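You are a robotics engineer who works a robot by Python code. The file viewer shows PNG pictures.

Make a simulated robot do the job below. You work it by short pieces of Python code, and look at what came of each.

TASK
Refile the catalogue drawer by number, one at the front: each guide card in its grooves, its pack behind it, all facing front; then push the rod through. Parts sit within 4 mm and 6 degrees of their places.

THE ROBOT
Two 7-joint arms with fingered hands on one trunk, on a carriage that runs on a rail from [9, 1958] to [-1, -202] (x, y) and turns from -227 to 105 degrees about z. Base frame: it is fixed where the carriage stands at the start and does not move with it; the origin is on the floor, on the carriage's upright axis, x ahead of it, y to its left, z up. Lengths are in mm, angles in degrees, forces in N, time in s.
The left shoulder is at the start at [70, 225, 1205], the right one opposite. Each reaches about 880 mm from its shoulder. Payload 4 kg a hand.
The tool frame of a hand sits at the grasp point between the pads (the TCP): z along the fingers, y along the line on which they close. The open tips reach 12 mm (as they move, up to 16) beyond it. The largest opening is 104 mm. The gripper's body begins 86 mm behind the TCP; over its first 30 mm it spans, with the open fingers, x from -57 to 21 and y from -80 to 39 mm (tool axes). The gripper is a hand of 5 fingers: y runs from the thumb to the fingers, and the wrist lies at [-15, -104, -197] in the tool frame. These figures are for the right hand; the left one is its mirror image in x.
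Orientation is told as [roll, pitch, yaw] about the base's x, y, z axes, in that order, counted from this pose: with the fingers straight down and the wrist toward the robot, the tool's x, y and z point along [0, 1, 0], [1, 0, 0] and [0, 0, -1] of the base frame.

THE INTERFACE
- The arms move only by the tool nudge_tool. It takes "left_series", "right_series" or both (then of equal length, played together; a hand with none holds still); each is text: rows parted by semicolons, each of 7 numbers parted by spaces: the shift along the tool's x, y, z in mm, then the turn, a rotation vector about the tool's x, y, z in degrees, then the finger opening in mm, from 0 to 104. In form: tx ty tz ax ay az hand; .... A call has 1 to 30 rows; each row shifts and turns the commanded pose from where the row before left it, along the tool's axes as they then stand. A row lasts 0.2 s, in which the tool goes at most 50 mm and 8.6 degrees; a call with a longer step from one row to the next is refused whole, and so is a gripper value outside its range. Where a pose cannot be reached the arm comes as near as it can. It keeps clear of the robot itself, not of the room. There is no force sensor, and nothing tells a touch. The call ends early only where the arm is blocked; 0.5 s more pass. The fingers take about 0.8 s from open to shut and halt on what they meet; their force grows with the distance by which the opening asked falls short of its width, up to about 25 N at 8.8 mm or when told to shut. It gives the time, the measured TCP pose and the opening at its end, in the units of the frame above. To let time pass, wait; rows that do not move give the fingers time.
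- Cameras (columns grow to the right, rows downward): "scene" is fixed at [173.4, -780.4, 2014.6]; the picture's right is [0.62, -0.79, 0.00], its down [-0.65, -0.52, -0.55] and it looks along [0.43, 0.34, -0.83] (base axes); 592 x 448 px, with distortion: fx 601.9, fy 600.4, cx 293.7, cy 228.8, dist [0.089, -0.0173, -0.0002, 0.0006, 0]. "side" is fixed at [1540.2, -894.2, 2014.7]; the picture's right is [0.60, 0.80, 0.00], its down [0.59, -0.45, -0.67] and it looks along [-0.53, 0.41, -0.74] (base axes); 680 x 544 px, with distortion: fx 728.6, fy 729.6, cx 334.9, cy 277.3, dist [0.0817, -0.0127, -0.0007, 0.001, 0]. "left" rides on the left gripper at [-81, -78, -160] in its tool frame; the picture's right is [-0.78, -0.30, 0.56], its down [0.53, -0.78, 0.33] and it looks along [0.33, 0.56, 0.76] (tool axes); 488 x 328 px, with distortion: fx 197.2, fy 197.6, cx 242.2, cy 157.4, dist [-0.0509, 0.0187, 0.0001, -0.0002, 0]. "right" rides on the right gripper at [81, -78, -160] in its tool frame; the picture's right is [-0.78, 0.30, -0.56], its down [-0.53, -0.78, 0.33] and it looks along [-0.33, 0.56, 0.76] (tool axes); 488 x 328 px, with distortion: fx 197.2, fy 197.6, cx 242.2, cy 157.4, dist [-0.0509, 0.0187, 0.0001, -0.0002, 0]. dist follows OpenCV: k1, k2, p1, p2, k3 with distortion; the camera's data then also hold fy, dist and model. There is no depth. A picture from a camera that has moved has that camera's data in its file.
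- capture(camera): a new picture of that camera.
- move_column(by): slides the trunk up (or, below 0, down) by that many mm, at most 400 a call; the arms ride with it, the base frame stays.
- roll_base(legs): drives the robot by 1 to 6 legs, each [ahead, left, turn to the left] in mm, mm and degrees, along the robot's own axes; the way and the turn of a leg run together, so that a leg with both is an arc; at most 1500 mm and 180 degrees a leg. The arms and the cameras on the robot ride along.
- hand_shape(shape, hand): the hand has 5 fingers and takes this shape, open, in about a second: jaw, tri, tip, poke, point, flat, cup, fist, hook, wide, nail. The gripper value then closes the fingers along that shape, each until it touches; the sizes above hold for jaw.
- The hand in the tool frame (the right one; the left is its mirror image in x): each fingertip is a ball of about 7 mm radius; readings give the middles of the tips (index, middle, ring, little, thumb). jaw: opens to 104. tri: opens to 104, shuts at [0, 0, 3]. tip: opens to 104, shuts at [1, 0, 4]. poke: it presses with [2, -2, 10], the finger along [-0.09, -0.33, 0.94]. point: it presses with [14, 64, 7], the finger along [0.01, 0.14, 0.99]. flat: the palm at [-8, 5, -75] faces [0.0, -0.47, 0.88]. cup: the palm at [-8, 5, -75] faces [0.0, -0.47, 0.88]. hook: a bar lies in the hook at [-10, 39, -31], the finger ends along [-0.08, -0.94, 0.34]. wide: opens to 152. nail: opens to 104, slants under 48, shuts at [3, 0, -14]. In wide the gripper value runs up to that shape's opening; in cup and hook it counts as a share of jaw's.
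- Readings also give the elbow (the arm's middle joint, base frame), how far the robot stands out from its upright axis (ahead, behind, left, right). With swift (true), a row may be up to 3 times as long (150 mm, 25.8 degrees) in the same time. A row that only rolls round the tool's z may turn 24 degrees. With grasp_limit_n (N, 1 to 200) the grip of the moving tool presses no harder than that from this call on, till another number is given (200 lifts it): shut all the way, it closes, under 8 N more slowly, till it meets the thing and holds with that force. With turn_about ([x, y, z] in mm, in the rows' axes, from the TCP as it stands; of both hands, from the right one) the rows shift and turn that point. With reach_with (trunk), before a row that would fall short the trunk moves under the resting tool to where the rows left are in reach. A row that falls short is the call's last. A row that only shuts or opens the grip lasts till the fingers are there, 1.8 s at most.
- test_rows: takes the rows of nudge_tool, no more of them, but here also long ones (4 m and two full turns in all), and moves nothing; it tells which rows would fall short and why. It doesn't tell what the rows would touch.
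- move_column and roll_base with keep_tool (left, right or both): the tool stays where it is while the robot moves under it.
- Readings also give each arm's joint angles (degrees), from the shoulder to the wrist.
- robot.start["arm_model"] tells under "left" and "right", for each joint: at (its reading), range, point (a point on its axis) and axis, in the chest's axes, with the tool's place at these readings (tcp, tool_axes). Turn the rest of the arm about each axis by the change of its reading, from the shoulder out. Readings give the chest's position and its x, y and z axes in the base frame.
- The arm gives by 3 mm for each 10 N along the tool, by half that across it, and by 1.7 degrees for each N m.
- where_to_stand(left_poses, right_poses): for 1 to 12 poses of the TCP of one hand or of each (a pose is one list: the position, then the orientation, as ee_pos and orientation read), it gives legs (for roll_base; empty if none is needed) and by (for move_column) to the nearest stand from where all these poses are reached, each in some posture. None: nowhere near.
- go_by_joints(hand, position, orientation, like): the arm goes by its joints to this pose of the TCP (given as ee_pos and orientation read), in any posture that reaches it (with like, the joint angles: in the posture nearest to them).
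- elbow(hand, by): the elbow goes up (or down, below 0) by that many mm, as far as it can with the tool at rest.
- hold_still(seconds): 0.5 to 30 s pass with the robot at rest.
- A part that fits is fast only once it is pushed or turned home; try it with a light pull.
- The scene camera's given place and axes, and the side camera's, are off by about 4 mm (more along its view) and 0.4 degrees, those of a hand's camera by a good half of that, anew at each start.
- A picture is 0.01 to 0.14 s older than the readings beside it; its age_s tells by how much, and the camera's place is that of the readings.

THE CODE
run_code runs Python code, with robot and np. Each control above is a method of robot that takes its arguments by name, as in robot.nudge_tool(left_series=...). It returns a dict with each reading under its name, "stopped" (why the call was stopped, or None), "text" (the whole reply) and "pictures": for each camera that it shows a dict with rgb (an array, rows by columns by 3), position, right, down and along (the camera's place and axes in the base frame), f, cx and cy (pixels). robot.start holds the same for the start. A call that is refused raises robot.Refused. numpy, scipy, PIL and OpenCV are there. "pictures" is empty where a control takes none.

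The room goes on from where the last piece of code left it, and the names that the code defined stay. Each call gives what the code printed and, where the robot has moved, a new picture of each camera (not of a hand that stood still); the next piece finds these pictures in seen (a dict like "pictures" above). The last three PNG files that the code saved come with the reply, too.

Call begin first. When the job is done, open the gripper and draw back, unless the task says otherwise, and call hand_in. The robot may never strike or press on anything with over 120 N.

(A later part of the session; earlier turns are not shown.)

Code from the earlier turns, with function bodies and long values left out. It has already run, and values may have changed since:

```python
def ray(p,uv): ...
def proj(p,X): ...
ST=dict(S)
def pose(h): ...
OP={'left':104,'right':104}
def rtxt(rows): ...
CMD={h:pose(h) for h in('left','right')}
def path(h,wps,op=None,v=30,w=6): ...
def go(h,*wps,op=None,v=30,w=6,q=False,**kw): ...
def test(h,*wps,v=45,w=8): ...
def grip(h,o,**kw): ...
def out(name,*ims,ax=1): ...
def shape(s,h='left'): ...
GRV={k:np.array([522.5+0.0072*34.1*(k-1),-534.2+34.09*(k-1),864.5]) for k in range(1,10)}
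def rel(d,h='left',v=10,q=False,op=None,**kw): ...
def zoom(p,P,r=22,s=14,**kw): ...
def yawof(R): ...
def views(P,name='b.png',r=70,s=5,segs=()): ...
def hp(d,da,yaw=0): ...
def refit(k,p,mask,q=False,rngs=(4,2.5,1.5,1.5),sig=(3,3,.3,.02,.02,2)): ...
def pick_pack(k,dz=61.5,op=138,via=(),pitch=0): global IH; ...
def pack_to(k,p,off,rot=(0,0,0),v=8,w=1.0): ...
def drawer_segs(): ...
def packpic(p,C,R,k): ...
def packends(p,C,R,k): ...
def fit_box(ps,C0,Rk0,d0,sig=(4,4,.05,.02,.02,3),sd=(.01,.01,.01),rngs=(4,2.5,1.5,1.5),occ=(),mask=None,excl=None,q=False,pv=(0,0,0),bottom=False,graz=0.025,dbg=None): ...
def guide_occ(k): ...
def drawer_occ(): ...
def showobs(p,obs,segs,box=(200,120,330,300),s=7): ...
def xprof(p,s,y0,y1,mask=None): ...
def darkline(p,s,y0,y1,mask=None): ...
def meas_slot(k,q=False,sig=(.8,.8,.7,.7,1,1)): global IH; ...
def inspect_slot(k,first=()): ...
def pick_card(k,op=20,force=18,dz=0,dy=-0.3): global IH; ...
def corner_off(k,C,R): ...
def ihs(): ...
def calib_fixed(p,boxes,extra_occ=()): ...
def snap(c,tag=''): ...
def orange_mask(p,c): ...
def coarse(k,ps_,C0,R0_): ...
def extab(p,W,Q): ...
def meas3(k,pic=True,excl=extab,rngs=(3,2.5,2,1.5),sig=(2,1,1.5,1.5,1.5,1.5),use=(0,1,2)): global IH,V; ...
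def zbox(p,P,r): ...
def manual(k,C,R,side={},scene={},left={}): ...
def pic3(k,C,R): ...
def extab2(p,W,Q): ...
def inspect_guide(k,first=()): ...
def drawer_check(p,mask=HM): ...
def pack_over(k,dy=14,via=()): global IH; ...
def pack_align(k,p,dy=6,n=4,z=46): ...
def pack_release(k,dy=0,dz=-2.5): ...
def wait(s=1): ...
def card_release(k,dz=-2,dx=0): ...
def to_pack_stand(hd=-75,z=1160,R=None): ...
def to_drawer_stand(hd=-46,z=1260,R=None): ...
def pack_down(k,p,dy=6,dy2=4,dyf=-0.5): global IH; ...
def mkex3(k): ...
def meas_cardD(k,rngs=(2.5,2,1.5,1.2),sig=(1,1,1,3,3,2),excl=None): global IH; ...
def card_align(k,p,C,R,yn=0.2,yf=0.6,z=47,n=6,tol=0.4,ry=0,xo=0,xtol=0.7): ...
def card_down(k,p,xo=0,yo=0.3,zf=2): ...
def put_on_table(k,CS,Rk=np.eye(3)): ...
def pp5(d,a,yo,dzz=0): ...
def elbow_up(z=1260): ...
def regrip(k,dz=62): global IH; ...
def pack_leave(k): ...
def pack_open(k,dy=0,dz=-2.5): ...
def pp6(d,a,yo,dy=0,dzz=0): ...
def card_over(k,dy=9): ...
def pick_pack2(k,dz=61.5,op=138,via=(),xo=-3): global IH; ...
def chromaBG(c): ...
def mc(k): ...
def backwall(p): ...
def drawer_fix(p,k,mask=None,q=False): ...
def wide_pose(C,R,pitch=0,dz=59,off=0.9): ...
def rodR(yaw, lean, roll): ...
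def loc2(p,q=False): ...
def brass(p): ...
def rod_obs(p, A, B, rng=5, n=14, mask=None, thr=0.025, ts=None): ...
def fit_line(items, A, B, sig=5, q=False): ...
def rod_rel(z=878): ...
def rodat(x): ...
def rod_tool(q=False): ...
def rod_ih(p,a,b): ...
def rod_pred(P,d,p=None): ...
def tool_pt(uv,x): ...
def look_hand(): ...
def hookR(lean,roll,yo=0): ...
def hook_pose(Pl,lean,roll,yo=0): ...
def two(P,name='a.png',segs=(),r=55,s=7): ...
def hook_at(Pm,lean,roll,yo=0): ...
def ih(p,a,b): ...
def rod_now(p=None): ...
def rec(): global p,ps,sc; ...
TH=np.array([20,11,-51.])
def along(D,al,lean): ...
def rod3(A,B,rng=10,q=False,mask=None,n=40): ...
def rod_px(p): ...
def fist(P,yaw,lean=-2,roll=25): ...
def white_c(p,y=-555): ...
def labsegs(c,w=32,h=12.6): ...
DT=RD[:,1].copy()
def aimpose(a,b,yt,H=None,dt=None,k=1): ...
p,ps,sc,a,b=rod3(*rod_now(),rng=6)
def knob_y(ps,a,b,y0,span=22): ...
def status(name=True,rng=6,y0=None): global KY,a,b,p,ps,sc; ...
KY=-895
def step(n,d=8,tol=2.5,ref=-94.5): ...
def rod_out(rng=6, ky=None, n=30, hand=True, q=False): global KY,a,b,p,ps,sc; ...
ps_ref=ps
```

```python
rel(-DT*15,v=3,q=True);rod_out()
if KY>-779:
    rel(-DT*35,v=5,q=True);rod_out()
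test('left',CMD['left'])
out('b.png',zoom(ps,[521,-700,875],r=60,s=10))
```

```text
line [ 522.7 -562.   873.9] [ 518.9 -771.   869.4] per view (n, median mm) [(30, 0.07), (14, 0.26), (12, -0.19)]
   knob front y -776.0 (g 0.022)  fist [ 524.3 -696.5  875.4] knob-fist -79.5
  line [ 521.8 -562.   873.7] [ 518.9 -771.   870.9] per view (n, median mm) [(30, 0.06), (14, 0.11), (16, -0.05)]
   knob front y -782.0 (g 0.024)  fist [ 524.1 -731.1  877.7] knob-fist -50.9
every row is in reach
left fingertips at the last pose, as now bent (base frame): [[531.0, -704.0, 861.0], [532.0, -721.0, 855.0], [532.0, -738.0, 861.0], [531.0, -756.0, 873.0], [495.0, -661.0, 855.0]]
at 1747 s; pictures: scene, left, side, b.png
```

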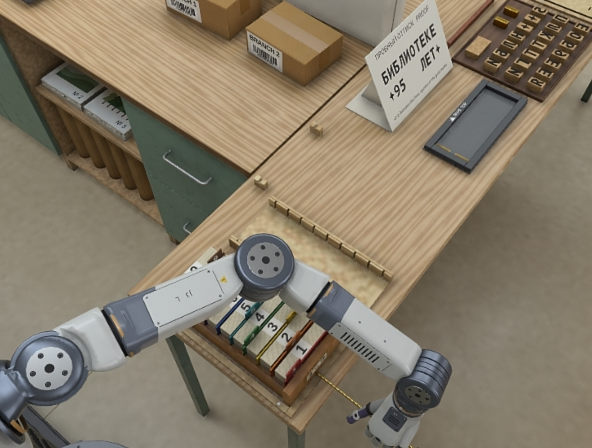

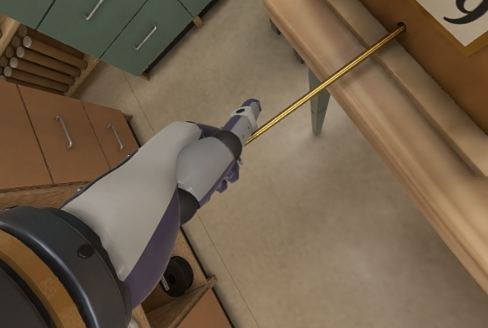

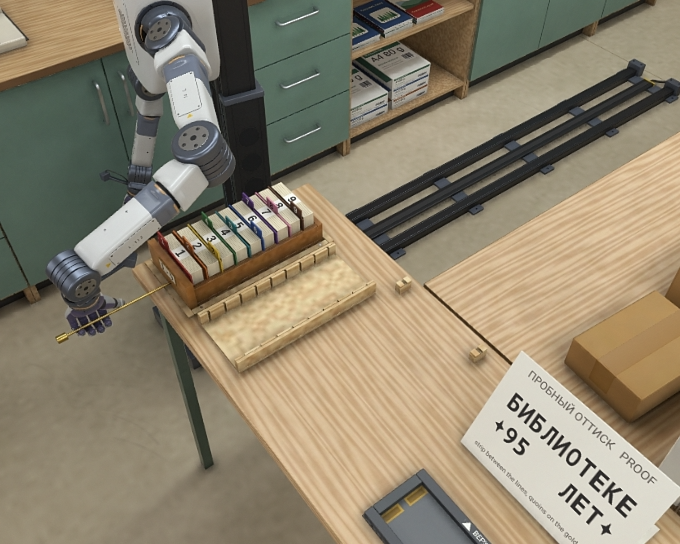

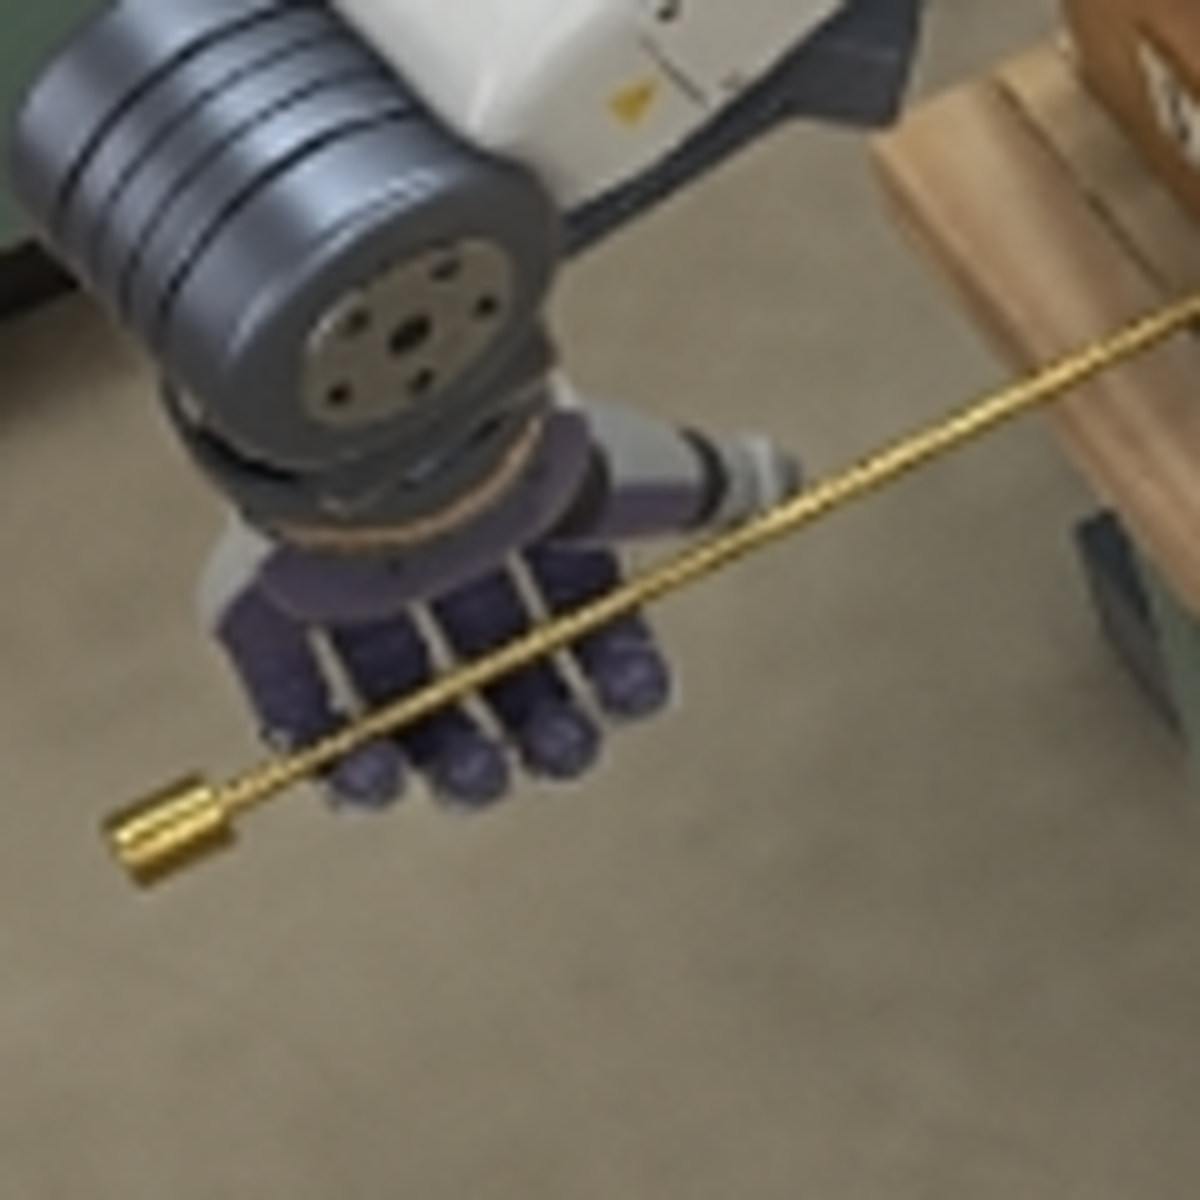

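```python
grip('left',22);wait(0.8)
rod_out()
def feed(n,d=9,tol=2.5):
    X,R=pose('left');ref=KY-(X+R@TH)[1]
    for i in range(n):
        rel(DT*d,v=2,q=True);rod_out(ky=KY+d/2)
        X,R=pose('left');F=X+R@TH
        if KY-F[1]<ref-tol: print('slides');break
feed(5,10)
test('left',CMD['left'])
out('b.png',zoom(ps,[521,-700,875],r=60,s=10))
out('c.png',zoom(ps_ref,[522,-450,930],r=55,s=7),zoom(ps,[522,-450,930],r=55,s=7))
```

```text
opening 12.9
  line [ 521.6 -562.   873.7] [ 519.4 -777.   872.6] per view (n, median mm) [(30, 0.14), (14, 0.3), (16, -0.13)]
   knob front y -781.8 (g 0.024)  fist [ 524.  -731.1  877.9] knob-fist -50.7
  line [ 520.8 -562.   873.8] [ 519.5 -771.7  871.1] per view (n, median mm) [(28, 0.08), (15, 0.27), (16, -0.14)]
   knob front y -771.5 (g 0.022)  fist [ 524.1 -721.5  876.7] knob-fist -50.0
  line [ 521.1 -562.   873.9] [ 518.6 -761.5  870.7] per view (n, median mm) [(28, 0.14), (15, 0.3), (14, -0.23)]
   knob front y -768.8 (g 0.022)  fist [ 524.  -711.5  875.7] knob-fist -57.3
slides
every row is in reach
left fingertips at the last pose, as now bent (base frame): [[530.0, -685.0, 877.0], [531.0, -702.0, 872.0], [532.0, -719.0, 876.0], [532.0, -736.0, 876.0], [492.0, -648.0, 855.0]]
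at 1751 s; pictures: scene, left, side, b.png, c.png
```

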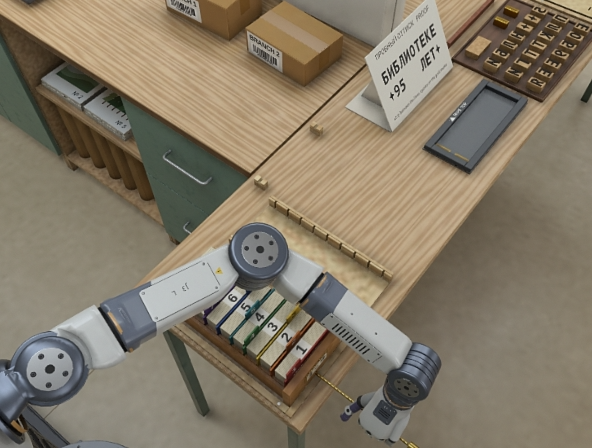

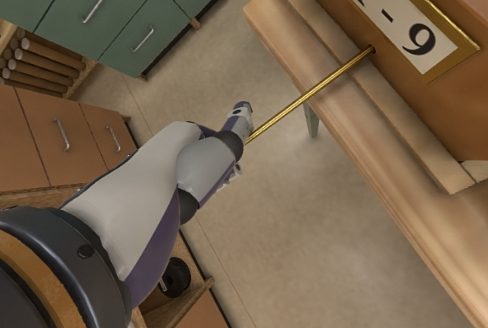

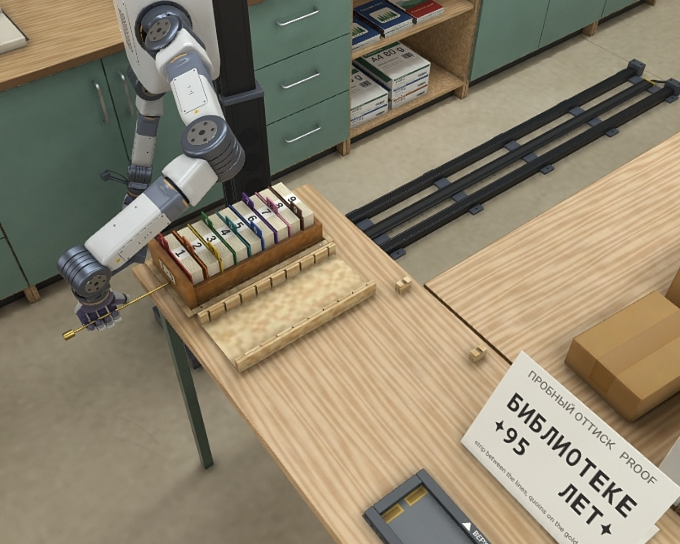

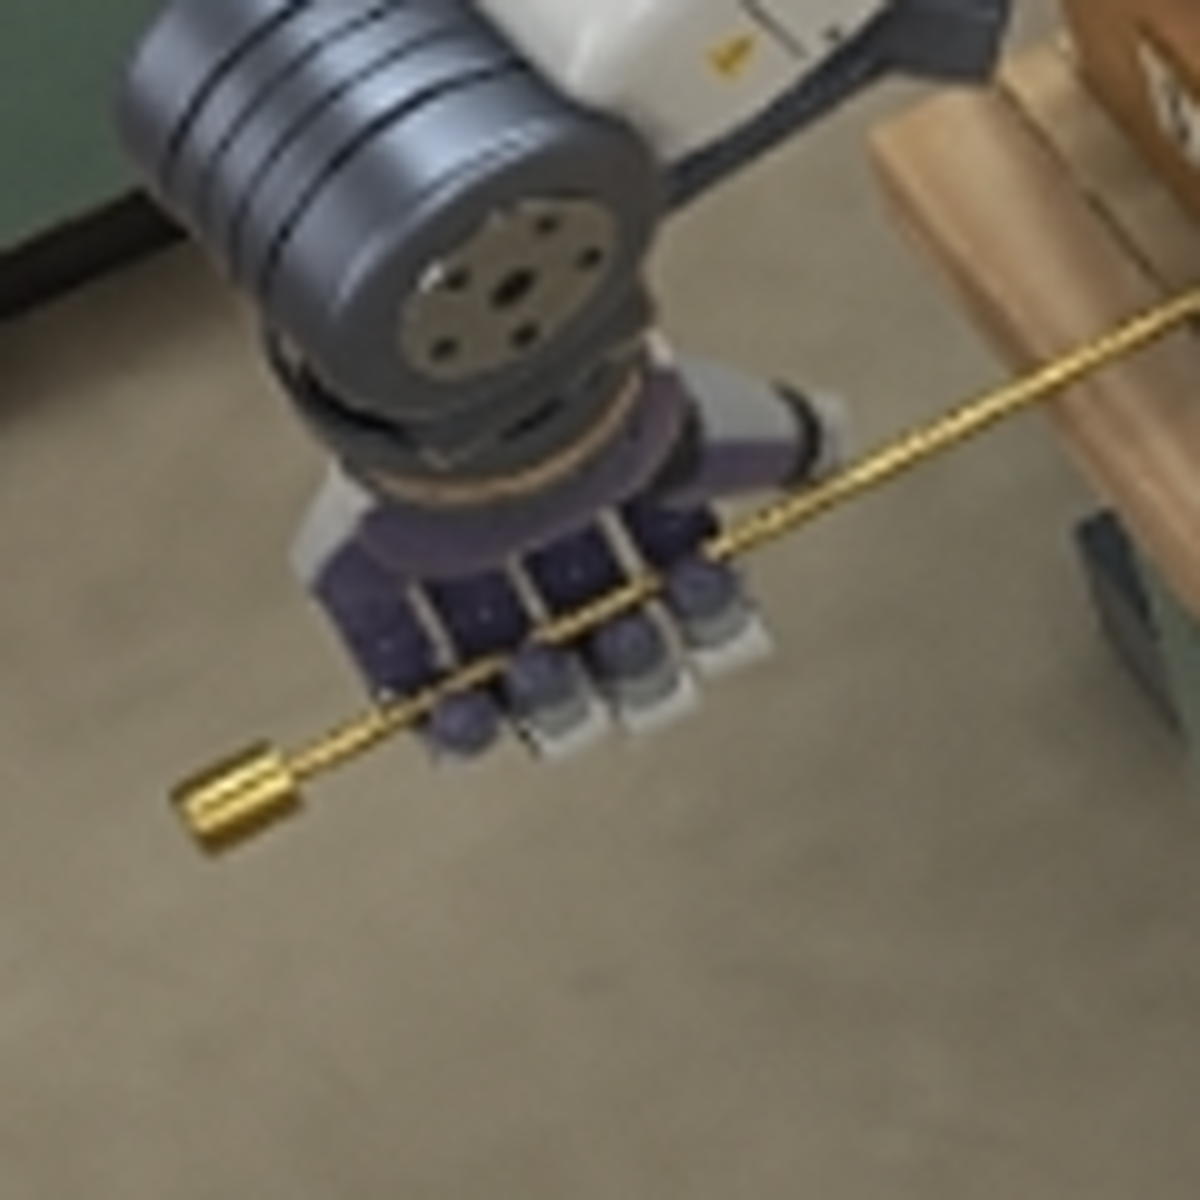

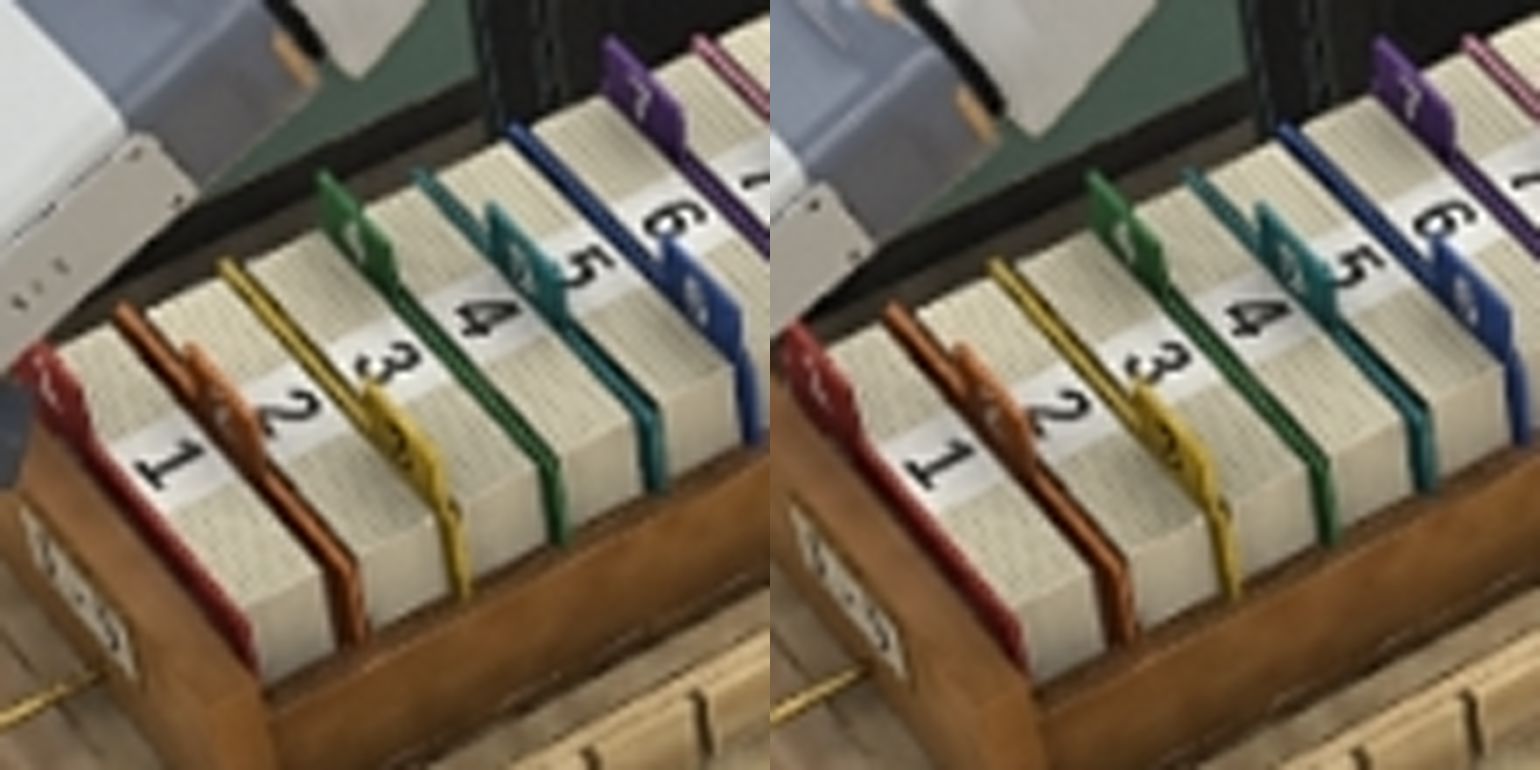

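```python
print([np.round(GRV(k),1) if callable(GRV) else np.round(GRV[k],1) for k in (range(1,10) if callable(GRV) or isinstance(GRV,dict) else range(len(GRV)))])
rel(-DT*4+[0,0,0],v=2,q=True)
rel([1,0,4.0],v=1.5,q=True);rod_out()
feed(4,9)
test('left',CMD['left'])
out('b.png',zoom(ps,[521,-700,875],r=60,s=10))
```

```text
[array([ 522.5, -534.4,  864.5]), array([ 522.7, -500.4,  864.5]), array([ 523. , -466.3,  864.5]), array([ 523.2, -432.2,  864.5]), array([ 523.5, -398.1,  864.5]), array([ 523.7, -364. ,  864.5]), array([ 524. , -329.9,  864.5]), array([ 524.2, -295.8,  864.5]), array([ 524.5, -261.7,  864.5])]
  line [ 521. -562.  874.] [ 520.  -763.8  874.6] per view (n, median mm) [(28, 0.08), (15, 0.05), (15, -0.06)]
   knob front y -770.2 (g 0.022)  fist [ 524.9 -715.3  880.1] knob-fist -55.0
  line [ 520.7 -562.   874. ] [ 518.5 -760.7  873.5] per view (n, median mm) [(27, -0.1), (15, -0.04), (14, 0.08)]
   knob front y -762.2 (g 0.022)  fist [ 523.8 -706.4  880.1] knob-fist -55.9
  line [ 520.5 -562.   873.9] [ 519.  -752.8  872.8] per view (n, median mm) [(26, -0.22), (15, -0.35), (13, 0.24)]
   knob front y -753.5 (g 0.022)  fist [ 525.  -697.1  878.8] knob-fist -56.4
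  line [ 522.3 -562.   874.4] [ 519.6 -744.   873. ] per view (n, median mm) [(27, 0.31), (14, 1.15), (12, -0.58)]
   knob front y -744.0 (g 0.021)  fist [ 526.6 -687.8  879.4] knob-fist -56.2
  line [ 521.2 -562.   874.1] [ 520.2 -734.5  874.3] per view (n, median mm) [(26, 0.16), (13, 0.16), (11, -0.08)]
   knob front y -735.8 (g 0.020)  fist [ 525.8 -680.5  880.4] knob-fist -55.3
every row is in reach
left fingertips at the last pose, as now bent (base frame): [[531.0, -653.0, 880.0], [533.0, -670.0, 875.0], [533.0, -687.0, 879.0], [534.0, -704.0, 879.0], [494.0, -616.0, 858.0]]
at 1759 s; pictures: scene, left, side, b.png
```

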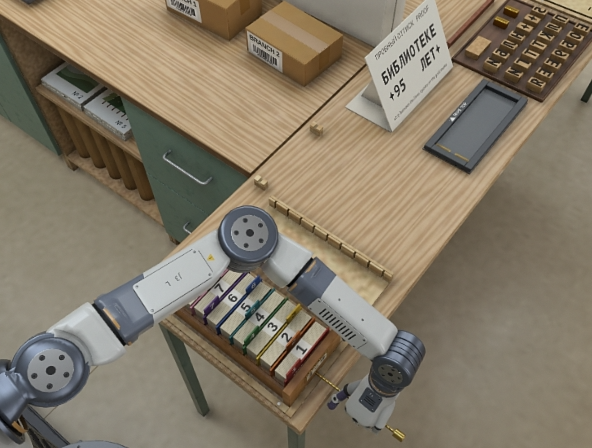

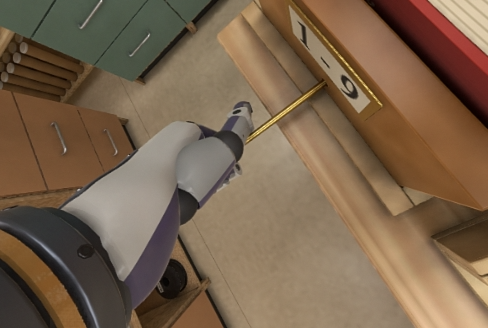

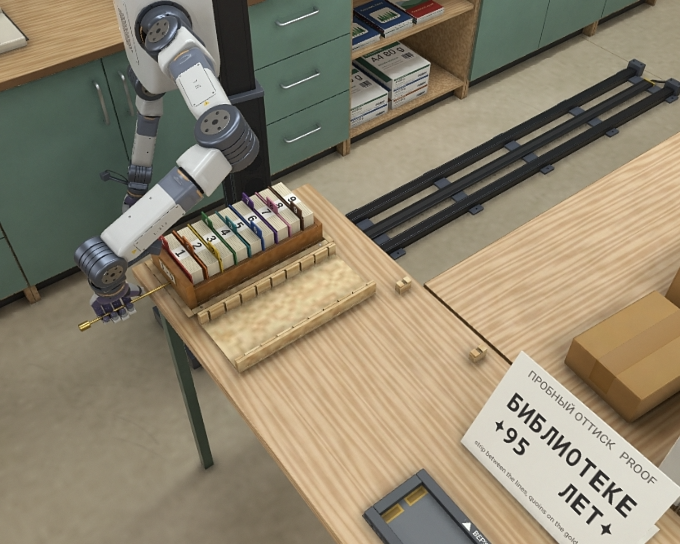

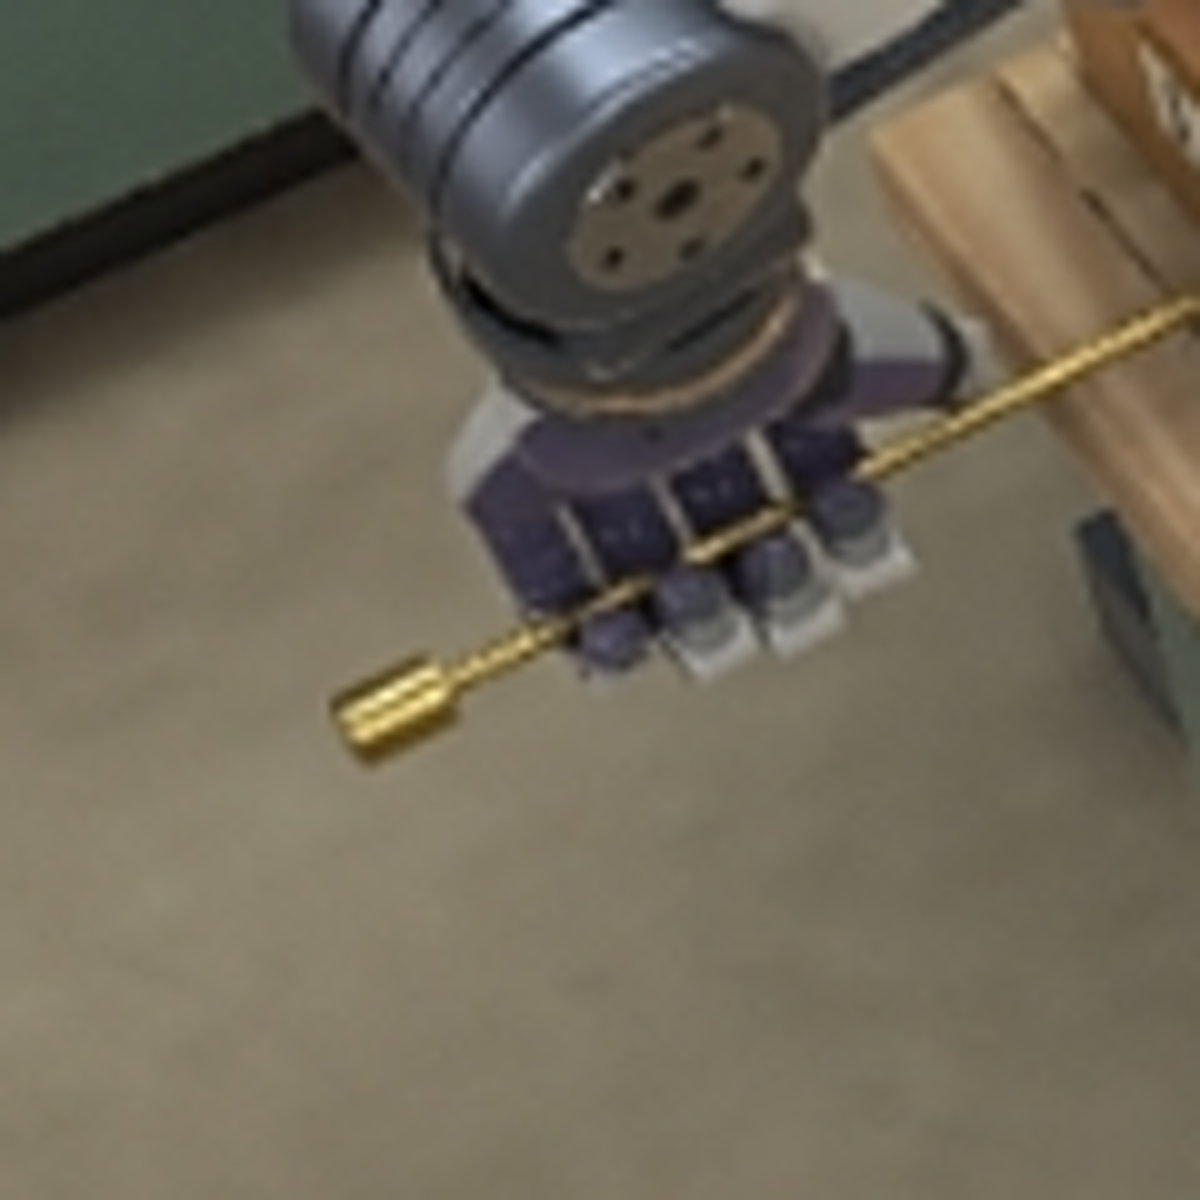

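```python
grip('left',60);wait(0.4)
rel([0,-3,-6],v=3,q=True)
grip('left',104);wait(0.4)
test('left',CMD['left'])
rod_out()
test('left',(CMD['left'][0]+[-45,-25,0],CMD['left'][1]))
out('b.png',zoom(ps,[521,-700,875],r=60,s=10))
```

```text
opening 22.8
opening 40.0
every row is in reach
left fingertips at the last pose, as now bent (base frame): [[520.0, -653.0, 834.0], [520.0, -670.0, 826.0], [521.0, -689.0, 833.0], [524.0, -708.0, 849.0], [497.0, -611.0, 853.0]]
  line [ 522.4 -562.   873.9] [ 524.4 -730.8  871.5] per view (n, median mm) [(30, -0.01), (12, -0.14), (12, 0.18)]
   knob front y -735.2 (g 0.022)  fist [ 524.6 -681.4  874. ] knob-fist -53.8
every row is in reach
left fingertips at the last pose, as now bent (base frame): [[475.0, -678.0, 835.0], [475.0, -695.0, 826.0], [476.0, -714.0, 833.0], [479.0, -733.0, 849.0], [452.0, -636.0, 853.0]]
at 1762 s; pictures: scene, left, side, b.png
```

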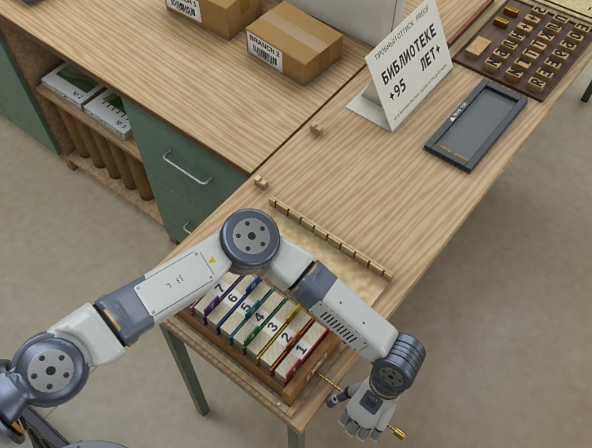

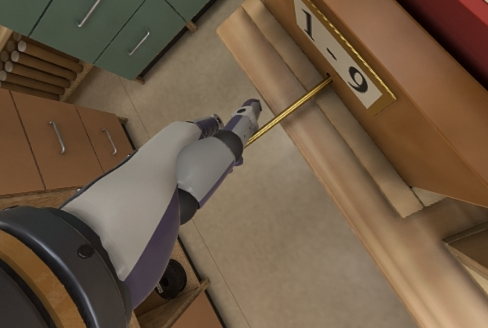

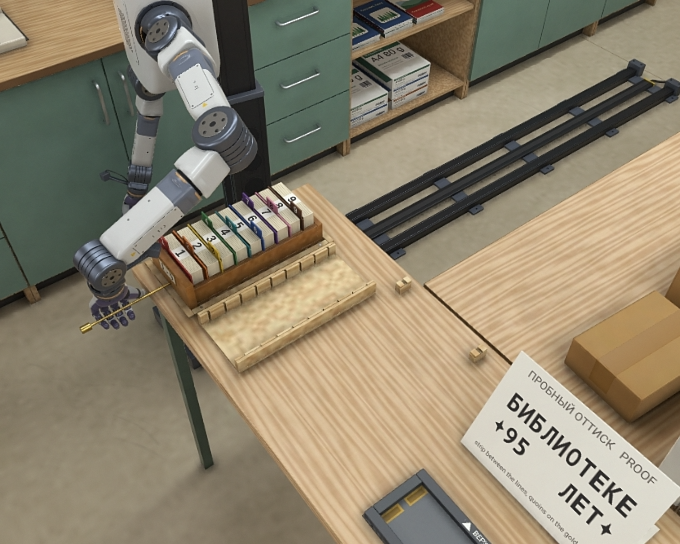

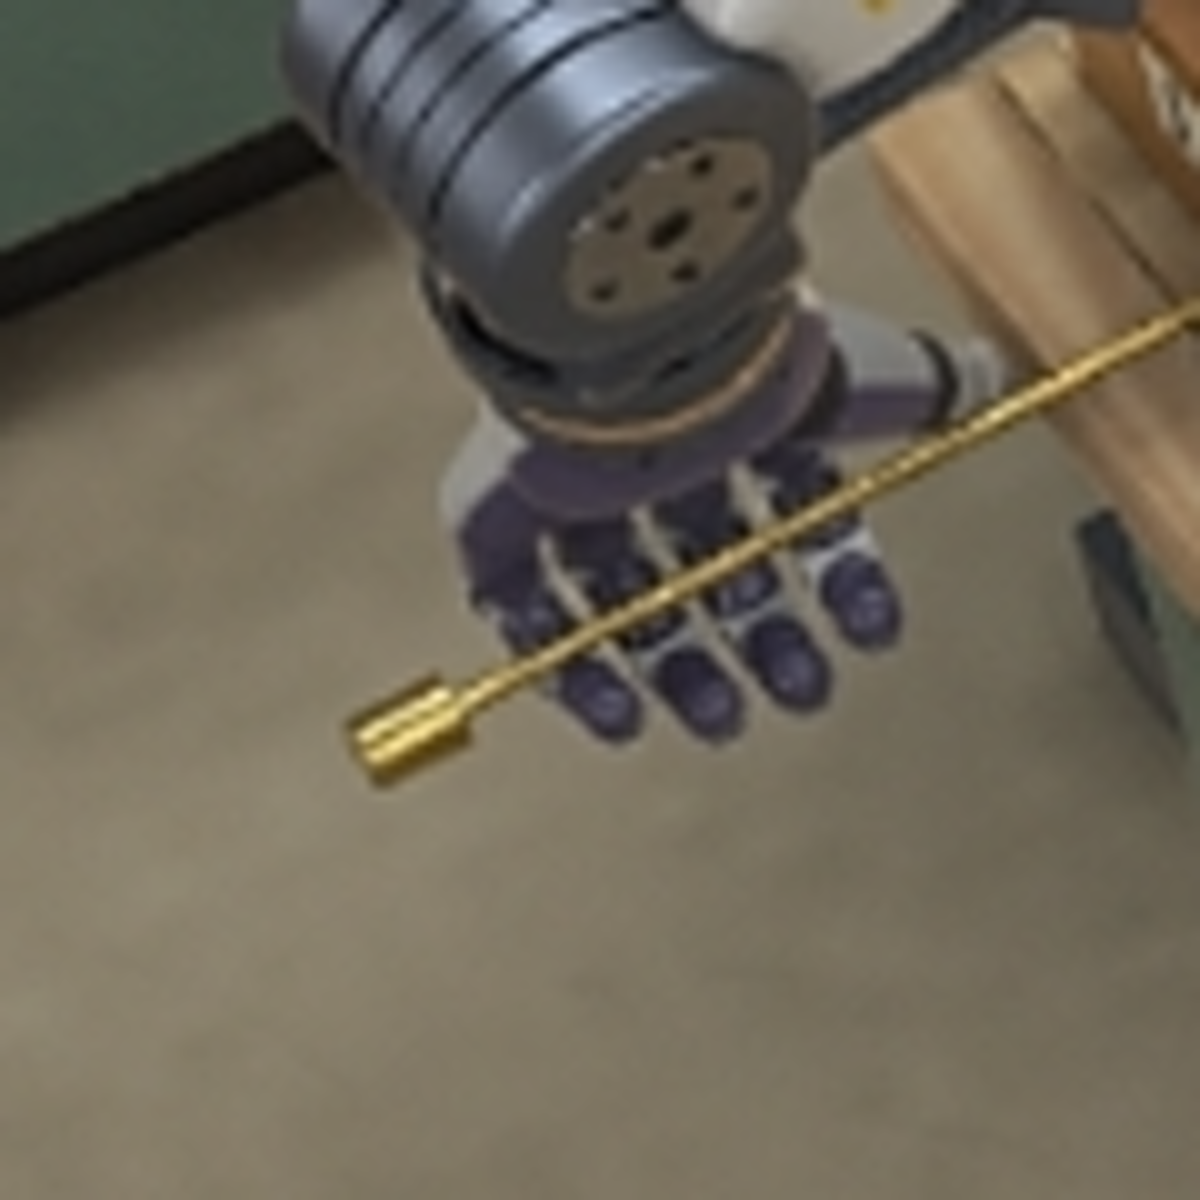

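```python
rel([-45,-25,0],v=10,q=True)
rel([-10,-40,90],v=20)
shape('poke')
r=test('left',CMD['left'])
print(ST['left_opening'],OP)
X,R=pose('left')
import re
tips=np.array(eval(re.search(r'base frame\): (\[\[.*\]\])',r['text']).group(1)));print((tips-X)@R)
PT=np.array([-2,-2,10.]);FD=np.array([0.09,-0.33,0.94]);BALL=PT-7*FD
def pk(P,yaw,lean,roll):
    Rt=fist([0,0,0],yaw,lean,roll)[1];return np.array(P,float)-Rt@BALL,Rt
for yaw,lean,roll in [(-60,-2,25),(-45,-2,25),(-30,-2,25),(-60,-10,20),(-45,-10,15),(-30,0,10)]:
    print(yaw,lean,roll,'finger',pk([0,0,0],yaw,lean,roll)[1]@FD)
    r=robot.test_rows(left_series=rtxt(path('left',[pk([522,-790,930],yaw,lean,roll),pk([522,-775,873],yaw,lean,roll),pk([522,-580,875],yaw,lean,roll)],None,45,8)[0]));print('   ',r['text'][:330])
```

```text
left t=1766 [ 502.2 -726.5  921.5] [ -3.2  24.8 177. ] open 40.0 q [ 72.  83. -75.  77. 101. -88. -87.] elb [ 522. -436. 1169.] base [2.8, -194.8, -101.4] chest z 1182.3
   err [-1.59   0.934 -2.87 ] [ 0.349  0.156 -0.161]
poke 0.0 [[-1.9, 5.1, 5.0], [9.4, -4.1, -42.2], [25.4, -6.8, -49.6], [37.6, -8.8, -54.7], [-10.0, 1.3, -39.4]]
every row is in reach
left fingertips at the last pose, as now bent (base frame): [[499.0, -725.0, 917.0], [488.0, -737.0, 962.0], [487.0, -754.0, 970.0], [485.0, -767.0, 974.0], [485.0, -718.0, 958.0]]
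0.0 {'left': 104, 'right': 104}
[[ -1.287   4.781   2.604]
 [  8.73   -4.693 -43.221]
 [ 25.324  -7.95  -51.468]
 [ 38.157  -8.432 -56.376]
 [ -9.948   0.607 -40.216]]
-60 -2 25 finger [ 0.636  0.292 -0.715]
    every row is in reach
left fingertips at the last pose, as now bent (base frame): [[517.0, -582.0, 871.0], [513.0, -598.0, 916.0], [521.0, -613.0, 924.0], [526.0, -625.0, 928.0], [501.0, -583.0, 912.0]]
-45 -2 25 finger [ 0.538  0.446 -0.715]
    every row is in reach
left fingertips at the last pose, as now bent (base frame): [[518.0, -582.0, 871.0], [519.0, -599.0, 916.0], [530.0, -611.0, 924.0], [539.0, -622.0, 928.0], [503.0, -588.0, 912.0]]
-30 -2 25 finger [ 0.405  0.571 -0.715]
    every row is in reach
left fingertips at the last pose, as now bent (base frame): [[518.0, -583.0, 871.0], [524.0, -599.0, 916.0], [538.0, -608.0, 924.0], [549.0, -616.0, 928.0], [506.0, -592.0, 912.0]]
-60 -10 20 finger [ 0.524  0.355 -0.774]
    every row is in reach
left fingertips at the last pose, as now bent (base frame): [[517.0, -582.0, 871.0], [520.0, -602.0, 915.0], [529.0, -617.0, 920.0], [535.0, -629.0, 923.0], [507.0, -587.0, 914.0]]
-45 -10 15 finger [ 0.359  0.436 -0.826]
    every row is in reach
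left fingertips at the last pose, as now bent (base frame): [[517.0, -583.0, 871.0], [529.0, -599.0, 915.0], [541.0, -610.0, 921.0], [551.0, -620.0, 924.0], [512.0, -588.0, 915.0]]
-30 0 10 finger [ 0.322  0.378 -0.868]
    every row is in reach
left fingertips at the last pose, as now bent (base frame): [[518.0, -584.0, 872.0], [528.0, -589.0, 919.0], [543.0, -595.0, 927.0], [554.0, -602.0, 932.0], [510.0, -583.0, 915.0]]
at 1767 s; pictures: scene, left, side
```

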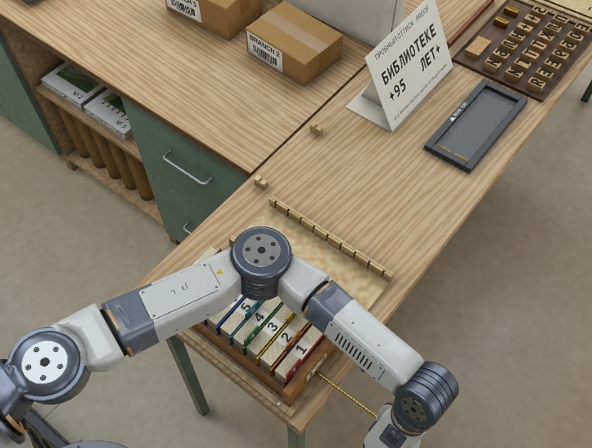

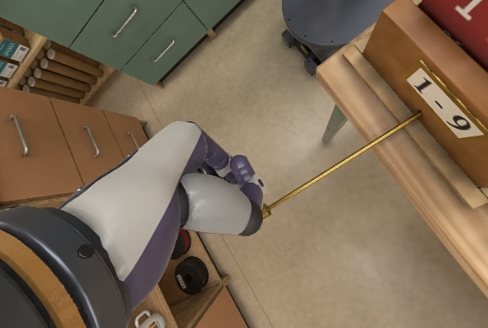

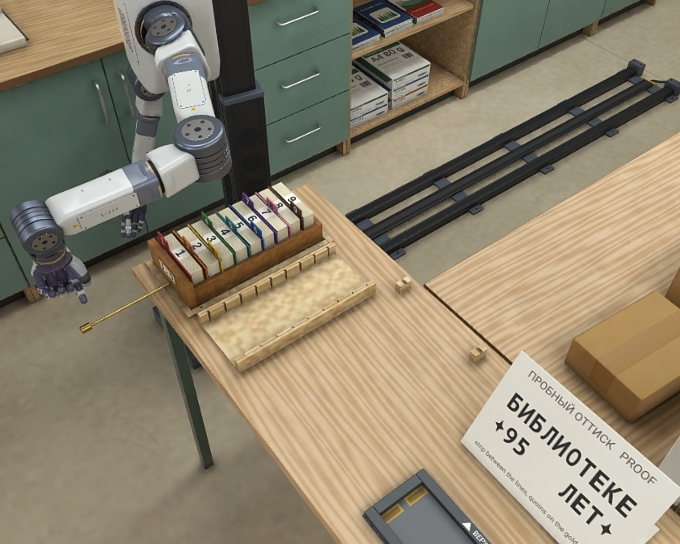

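```python
BALL=np.array([-1.9,5.1,5.0]);PKO=(-55,-12,25)
print(pk([0,0,0],*PKO)[1]@FD)
test('left',pk([515,-795,920],*PKO),pk([524,-782,871],*PKO),pk([522,-580,875],*PKO))
go('left',pk([515,-795,920],*PKO),v=20,w=5)
go('left',pk([524,-783,871],*PKO),v=12,w=5)
def ball():
    X,R=pose('left');return X+R@BALL
print('ball',ball());rod_out()
p=snap('left');loc2(p,q=True)
d=(a-b)/np.linalg.norm(a-b);KF=a+d*(KY-a[1])/d[1];KE=KF-d*20;print(KF,KE)
out('a.png',zoom(ps,KE,r=30,s=12,pts=[ball()],rad=7,segs=[(KF,KE)]),zoom(sc,KE,r=30,s=12,pts=[ball()],rad=7,segs=[(KF,KE)]))
out('b.png',zoom(p,KE,r=60,s=9,pts=[ball()],rad=7,segs=[(KF,KE)]))
print([k for k in ST.keys()])
```

```text
[ 0.536  0.449 -0.716]
every row is in reach
left fingertips at the last pose, as now bent (base frame): [[520.0, -579.0, 874.0], [522.0, -603.0, 916.0], [532.0, -617.0, 921.0], [539.0, -629.0, 923.0], [509.0, -588.0, 916.0]]
left t=1769 [ 517.4 -794.9  924.4] [ -13.9   24.1 -150.9] open 0.0 q [ 78.  62. -73.  36.  98. -96. -69.] elb [ 460. -537. 1151.] base [2.8, -194.8, -101.4] chest z 1182.3
   err [-1.519  1.322 -1.746] [ 0.402  0.59  -0.074]
left t=1771 [ 526.2 -781.4  875.4] [ -13.8   24.1 -150.8] open 0.0 q [ 70.  64. -72.  37. 100. -91. -71.] elb [ 465. -528. 1130.] base [2.8, -194.8, -101.4] chest z 1182.3
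   err [-1.719  2.822 -1.746] [ 0.322  0.545 -0.016]
ball [ 522.223 -780.142  869.299]
  line [ 522.8 -562.   873.9] [ 524.9 -730.3  872.2] per view (n, median mm) [(30, 0.11), (30, 0.44), (24, -0.24)]
   knob front y -735.2 (g 0.024)  fist [ 516.9 -822.8  911.8] knob-fist 87.5
[ 524.935 -735.25   872.187] [ 525.181 -755.247  871.984]
['stopped', 'text', 'time_s', 'left_ee_pos', 'left_orientation', 'left_opening', 'left_shape', 'left_fingertips', 'left_joint angles', 'left_elbow', 'right_ee_pos', 'right_orientation', 'right_opening', 'right_shape', 'right_fingertips', 'right_joint angles', 'right_elbow', 'trunk travel left (down, up)', 'robot x, y, heading', 'stands out', 'chest position', 'chest axes', 'pictures', 'arm_model', "right joints allow a turn about the tool's z of", "left joints allow a turn about the tool's z of", 'right hand out of reach, approached as far as the arm can', 'taken', 'left hand out of reach, approached as far as the arm can']
at 1771 s; pictures: scene, left, side, a.png, b.png
```

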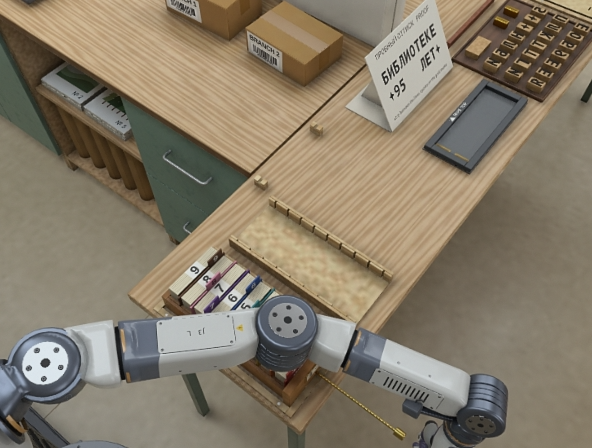

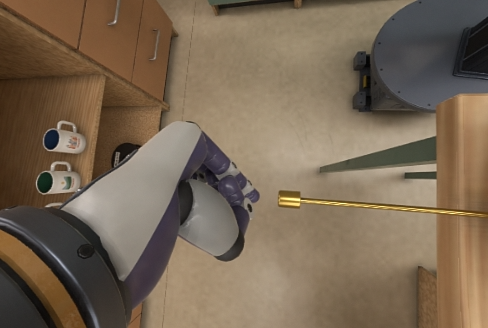

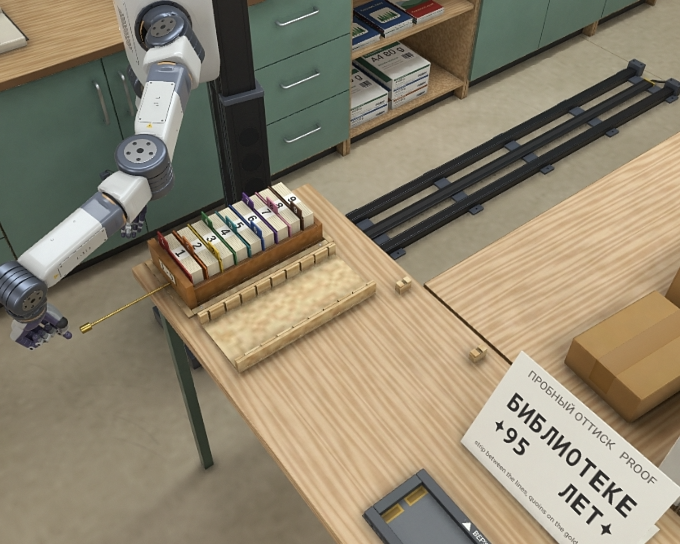

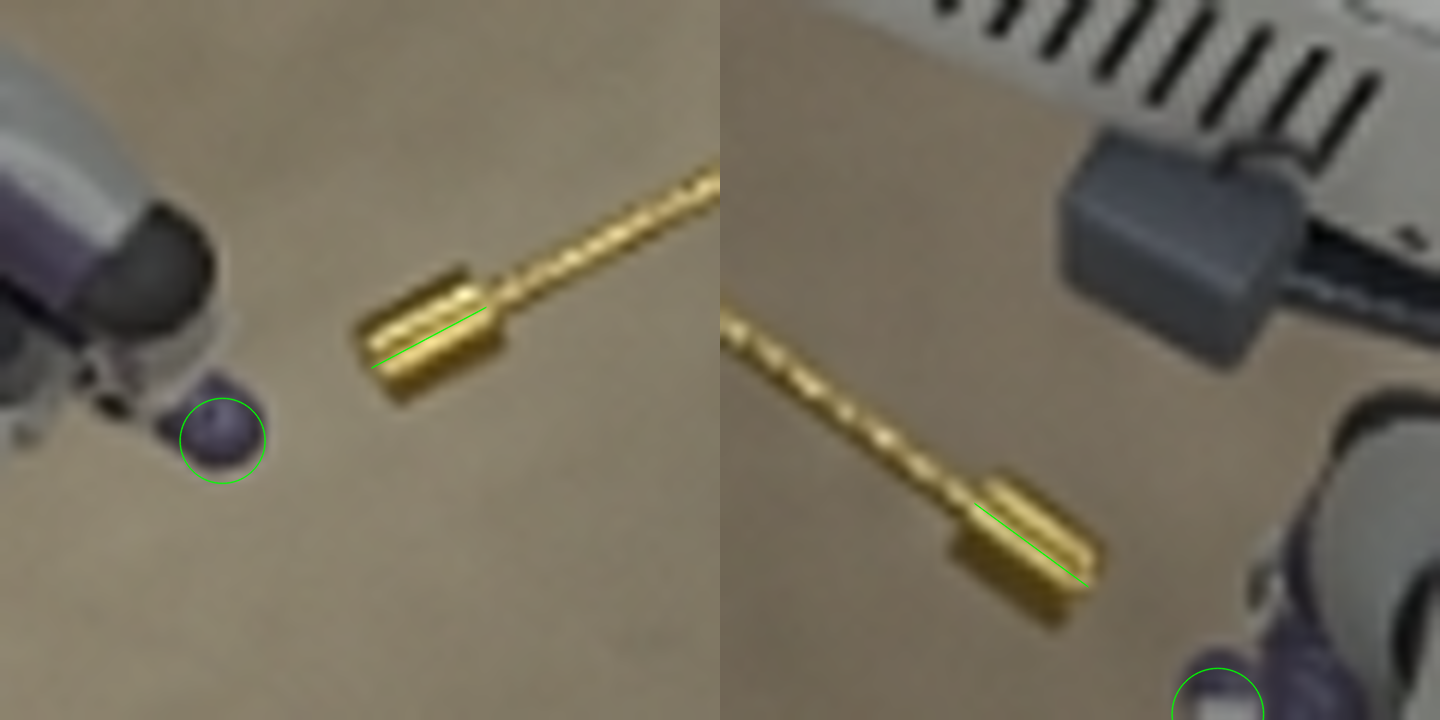

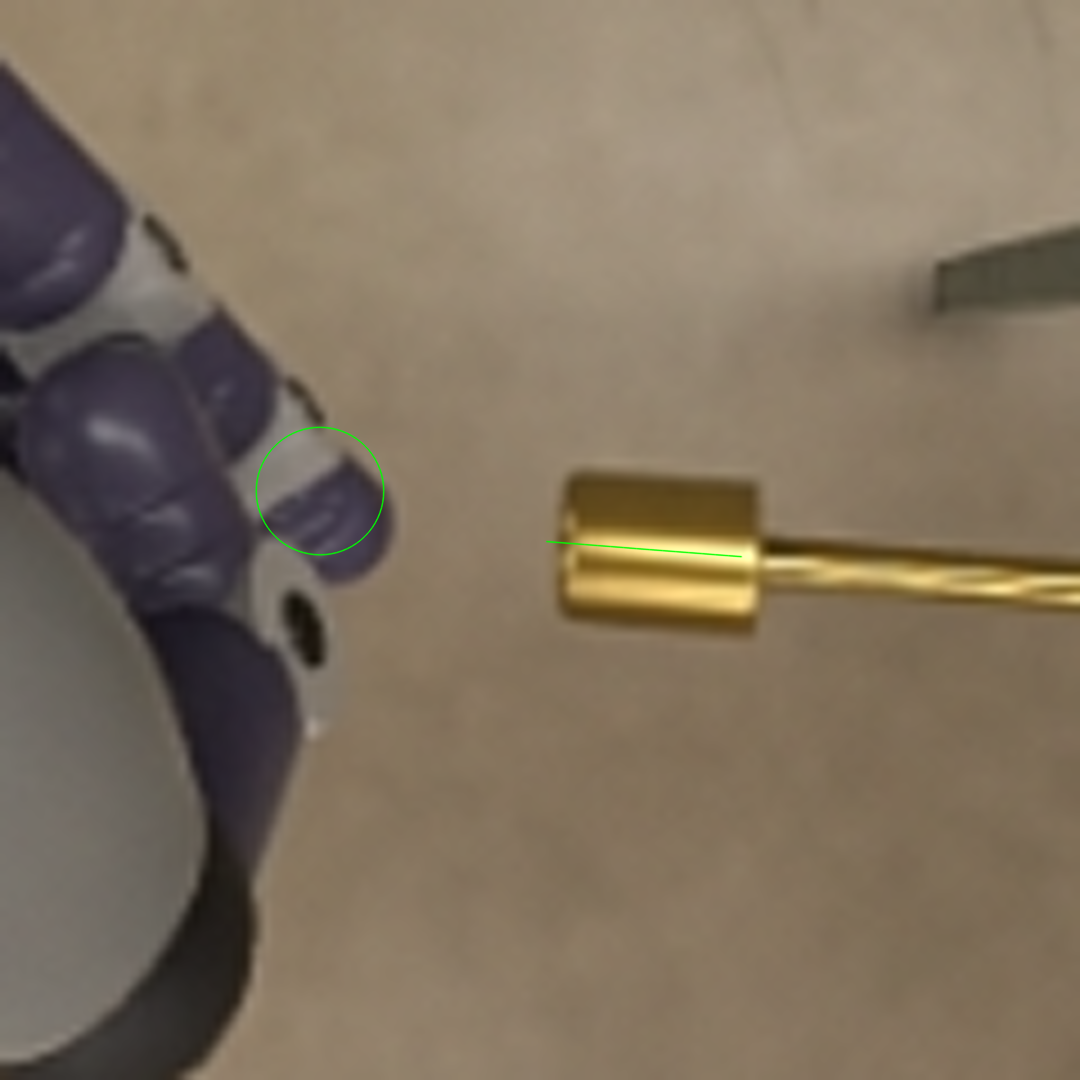

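```python
print(ST['left_fingertips'],ST['left_shape'])
def unz(p,P,r,s,xy):
    u,v=proj(p,P)[0].round().astype(int);h,w=p['rgb'].shape[:2];u=min(max(u,r),w-r);v=min(max(v,r),h-r)
    return (np.array(xy,float)+.5)/s-.5+[u-r,v-r]
def tri_(obs):
    A=np.zeros((3,3));B=np.zeros(3)
    for pp,uv,wt in obs:
        o,d=ray(pp,uv);d=d/np.linalg.norm(d);M=(np.eye(3)-np.outer(d,d))*wt;A+=M;B+=M@o
    P=np.linalg.solve(A,B)
    return P,[np.round(np.linalg.norm(np.cross(P-ray(pp,uv)[0],ray(pp,uv)[1]/np.linalg.norm(ray(pp,uv)[1]))),1) for pp,uv,wt in obs]
Bp=tri_([(p,unz(p,KE,60,9,(336,522)),1),(ps,unz(ps,KE,30,12,(222,426)),1),(sc,unz(sc,KE,30,12,(1220-720,693)),1)])
Kp=tri_([(p,unz(p,KE,60,9,(562,545)),1),(ps,unz(ps,KE,30,12,(376,368)),1),(sc,unz(sc,KE,30,12,(1083-720,595)),1)])
print(Bp,Kp);X,R=pose('left');print((Bp[0]-X)@R)
```

```text
[[-1.8, 0.1, 2.4], [9.4, -4.0, -47.2], [25.0, -6.6, -55.0], [35.8, -7.4, -62.2], [-6.1, -3.2, -41.1]] poke
(array([ 524.122, -778.604,  873.971]), [np.float64(1.5), np.float64(1.0), np.float64(0.6)]) (array([ 524.79 , -754.478,  870.544]), [np.float64(1.2), np.float64(0.2), np.float64(1.1)])
[-3.087  0.994  1.913]
at 1771 s; pictures: none, as the robot has not moved
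```

```python
BALL=np.array([-2.2,0.4,2.2])
def tipnow():
    X,R=pose('left');return X+R@(np.array(ST['left_fingertips'][0])+[-0.4,0.3,-0.2])
def ball_to(P,v=2,g=1.0):
    e=np.array(P,float)-ball();e[[0,2]]*=g;rel(e,v=v,q=True)
def line(y):
    return np.array([np.interp(y,[-762,-722,-582],[524.3,522.0,521.8]),y,np.interp(y,[-762,-722,-582],[871.5,873.2,874.2])])
def push(ys,g=0.7):
    global KY
    for y in ys:
        y0=ball()[1];ball_to(line(y),g=g);ft=np.array(ST['left_fingertips'][0]);B_=ball()
        ps=snap('side');A_=np.array([521.8,-555,874.]);k,gg=knob_y(ps,A_,B_,B_[1]+27,span=12);KY=k
        print('ball',B_.round(1),'cmd err',(pose('left')[0]-CMD['left'][0]).round(1),'tip',ft,'knob front %.1f gap %.1f'%(k,k-B_[1]))
        if np.linalg.norm(ft-[-1.8,0.1,2.4])>1.5 or B_[1]<y-2.5: print('resistance');break
ball_to(line(-766),v=3)
push([-762,-756,-748,-740])
p=snap('left');ps=snap('side');KE=ball()+[0,10,0]
out('a.png',zoom(ps,KE,r=30,s=12),zoom(p,KE,r=40,s=9))
out('c.png',zoom(ps_ref,[522,-390,930],r=55,s=7),zoom(ps,[522,-390,930],r=55,s=7))
```

```text
ball [ 523.8 -760.8  871.2] cmd err [-2.9  1.9 -2.1] tip [-1.8  0.1  2.4] knob front -735.3 gap 25.5
ball [ 525.5 -758.1  871.8] cmd err [-1.4 -0.3 -1.9] tip [-2.1 -0.9  3.1] knob front -730.1 gap 28.0
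ball [ 523.7 -748.   872.8] cmd err [-1.8 -0.3 -1.2] tip [-2.   2.6  4.4] knob front -721.8 gap 26.2
resistance
at 1776 s; pictures: scene, left, side, a.png, c.png
```

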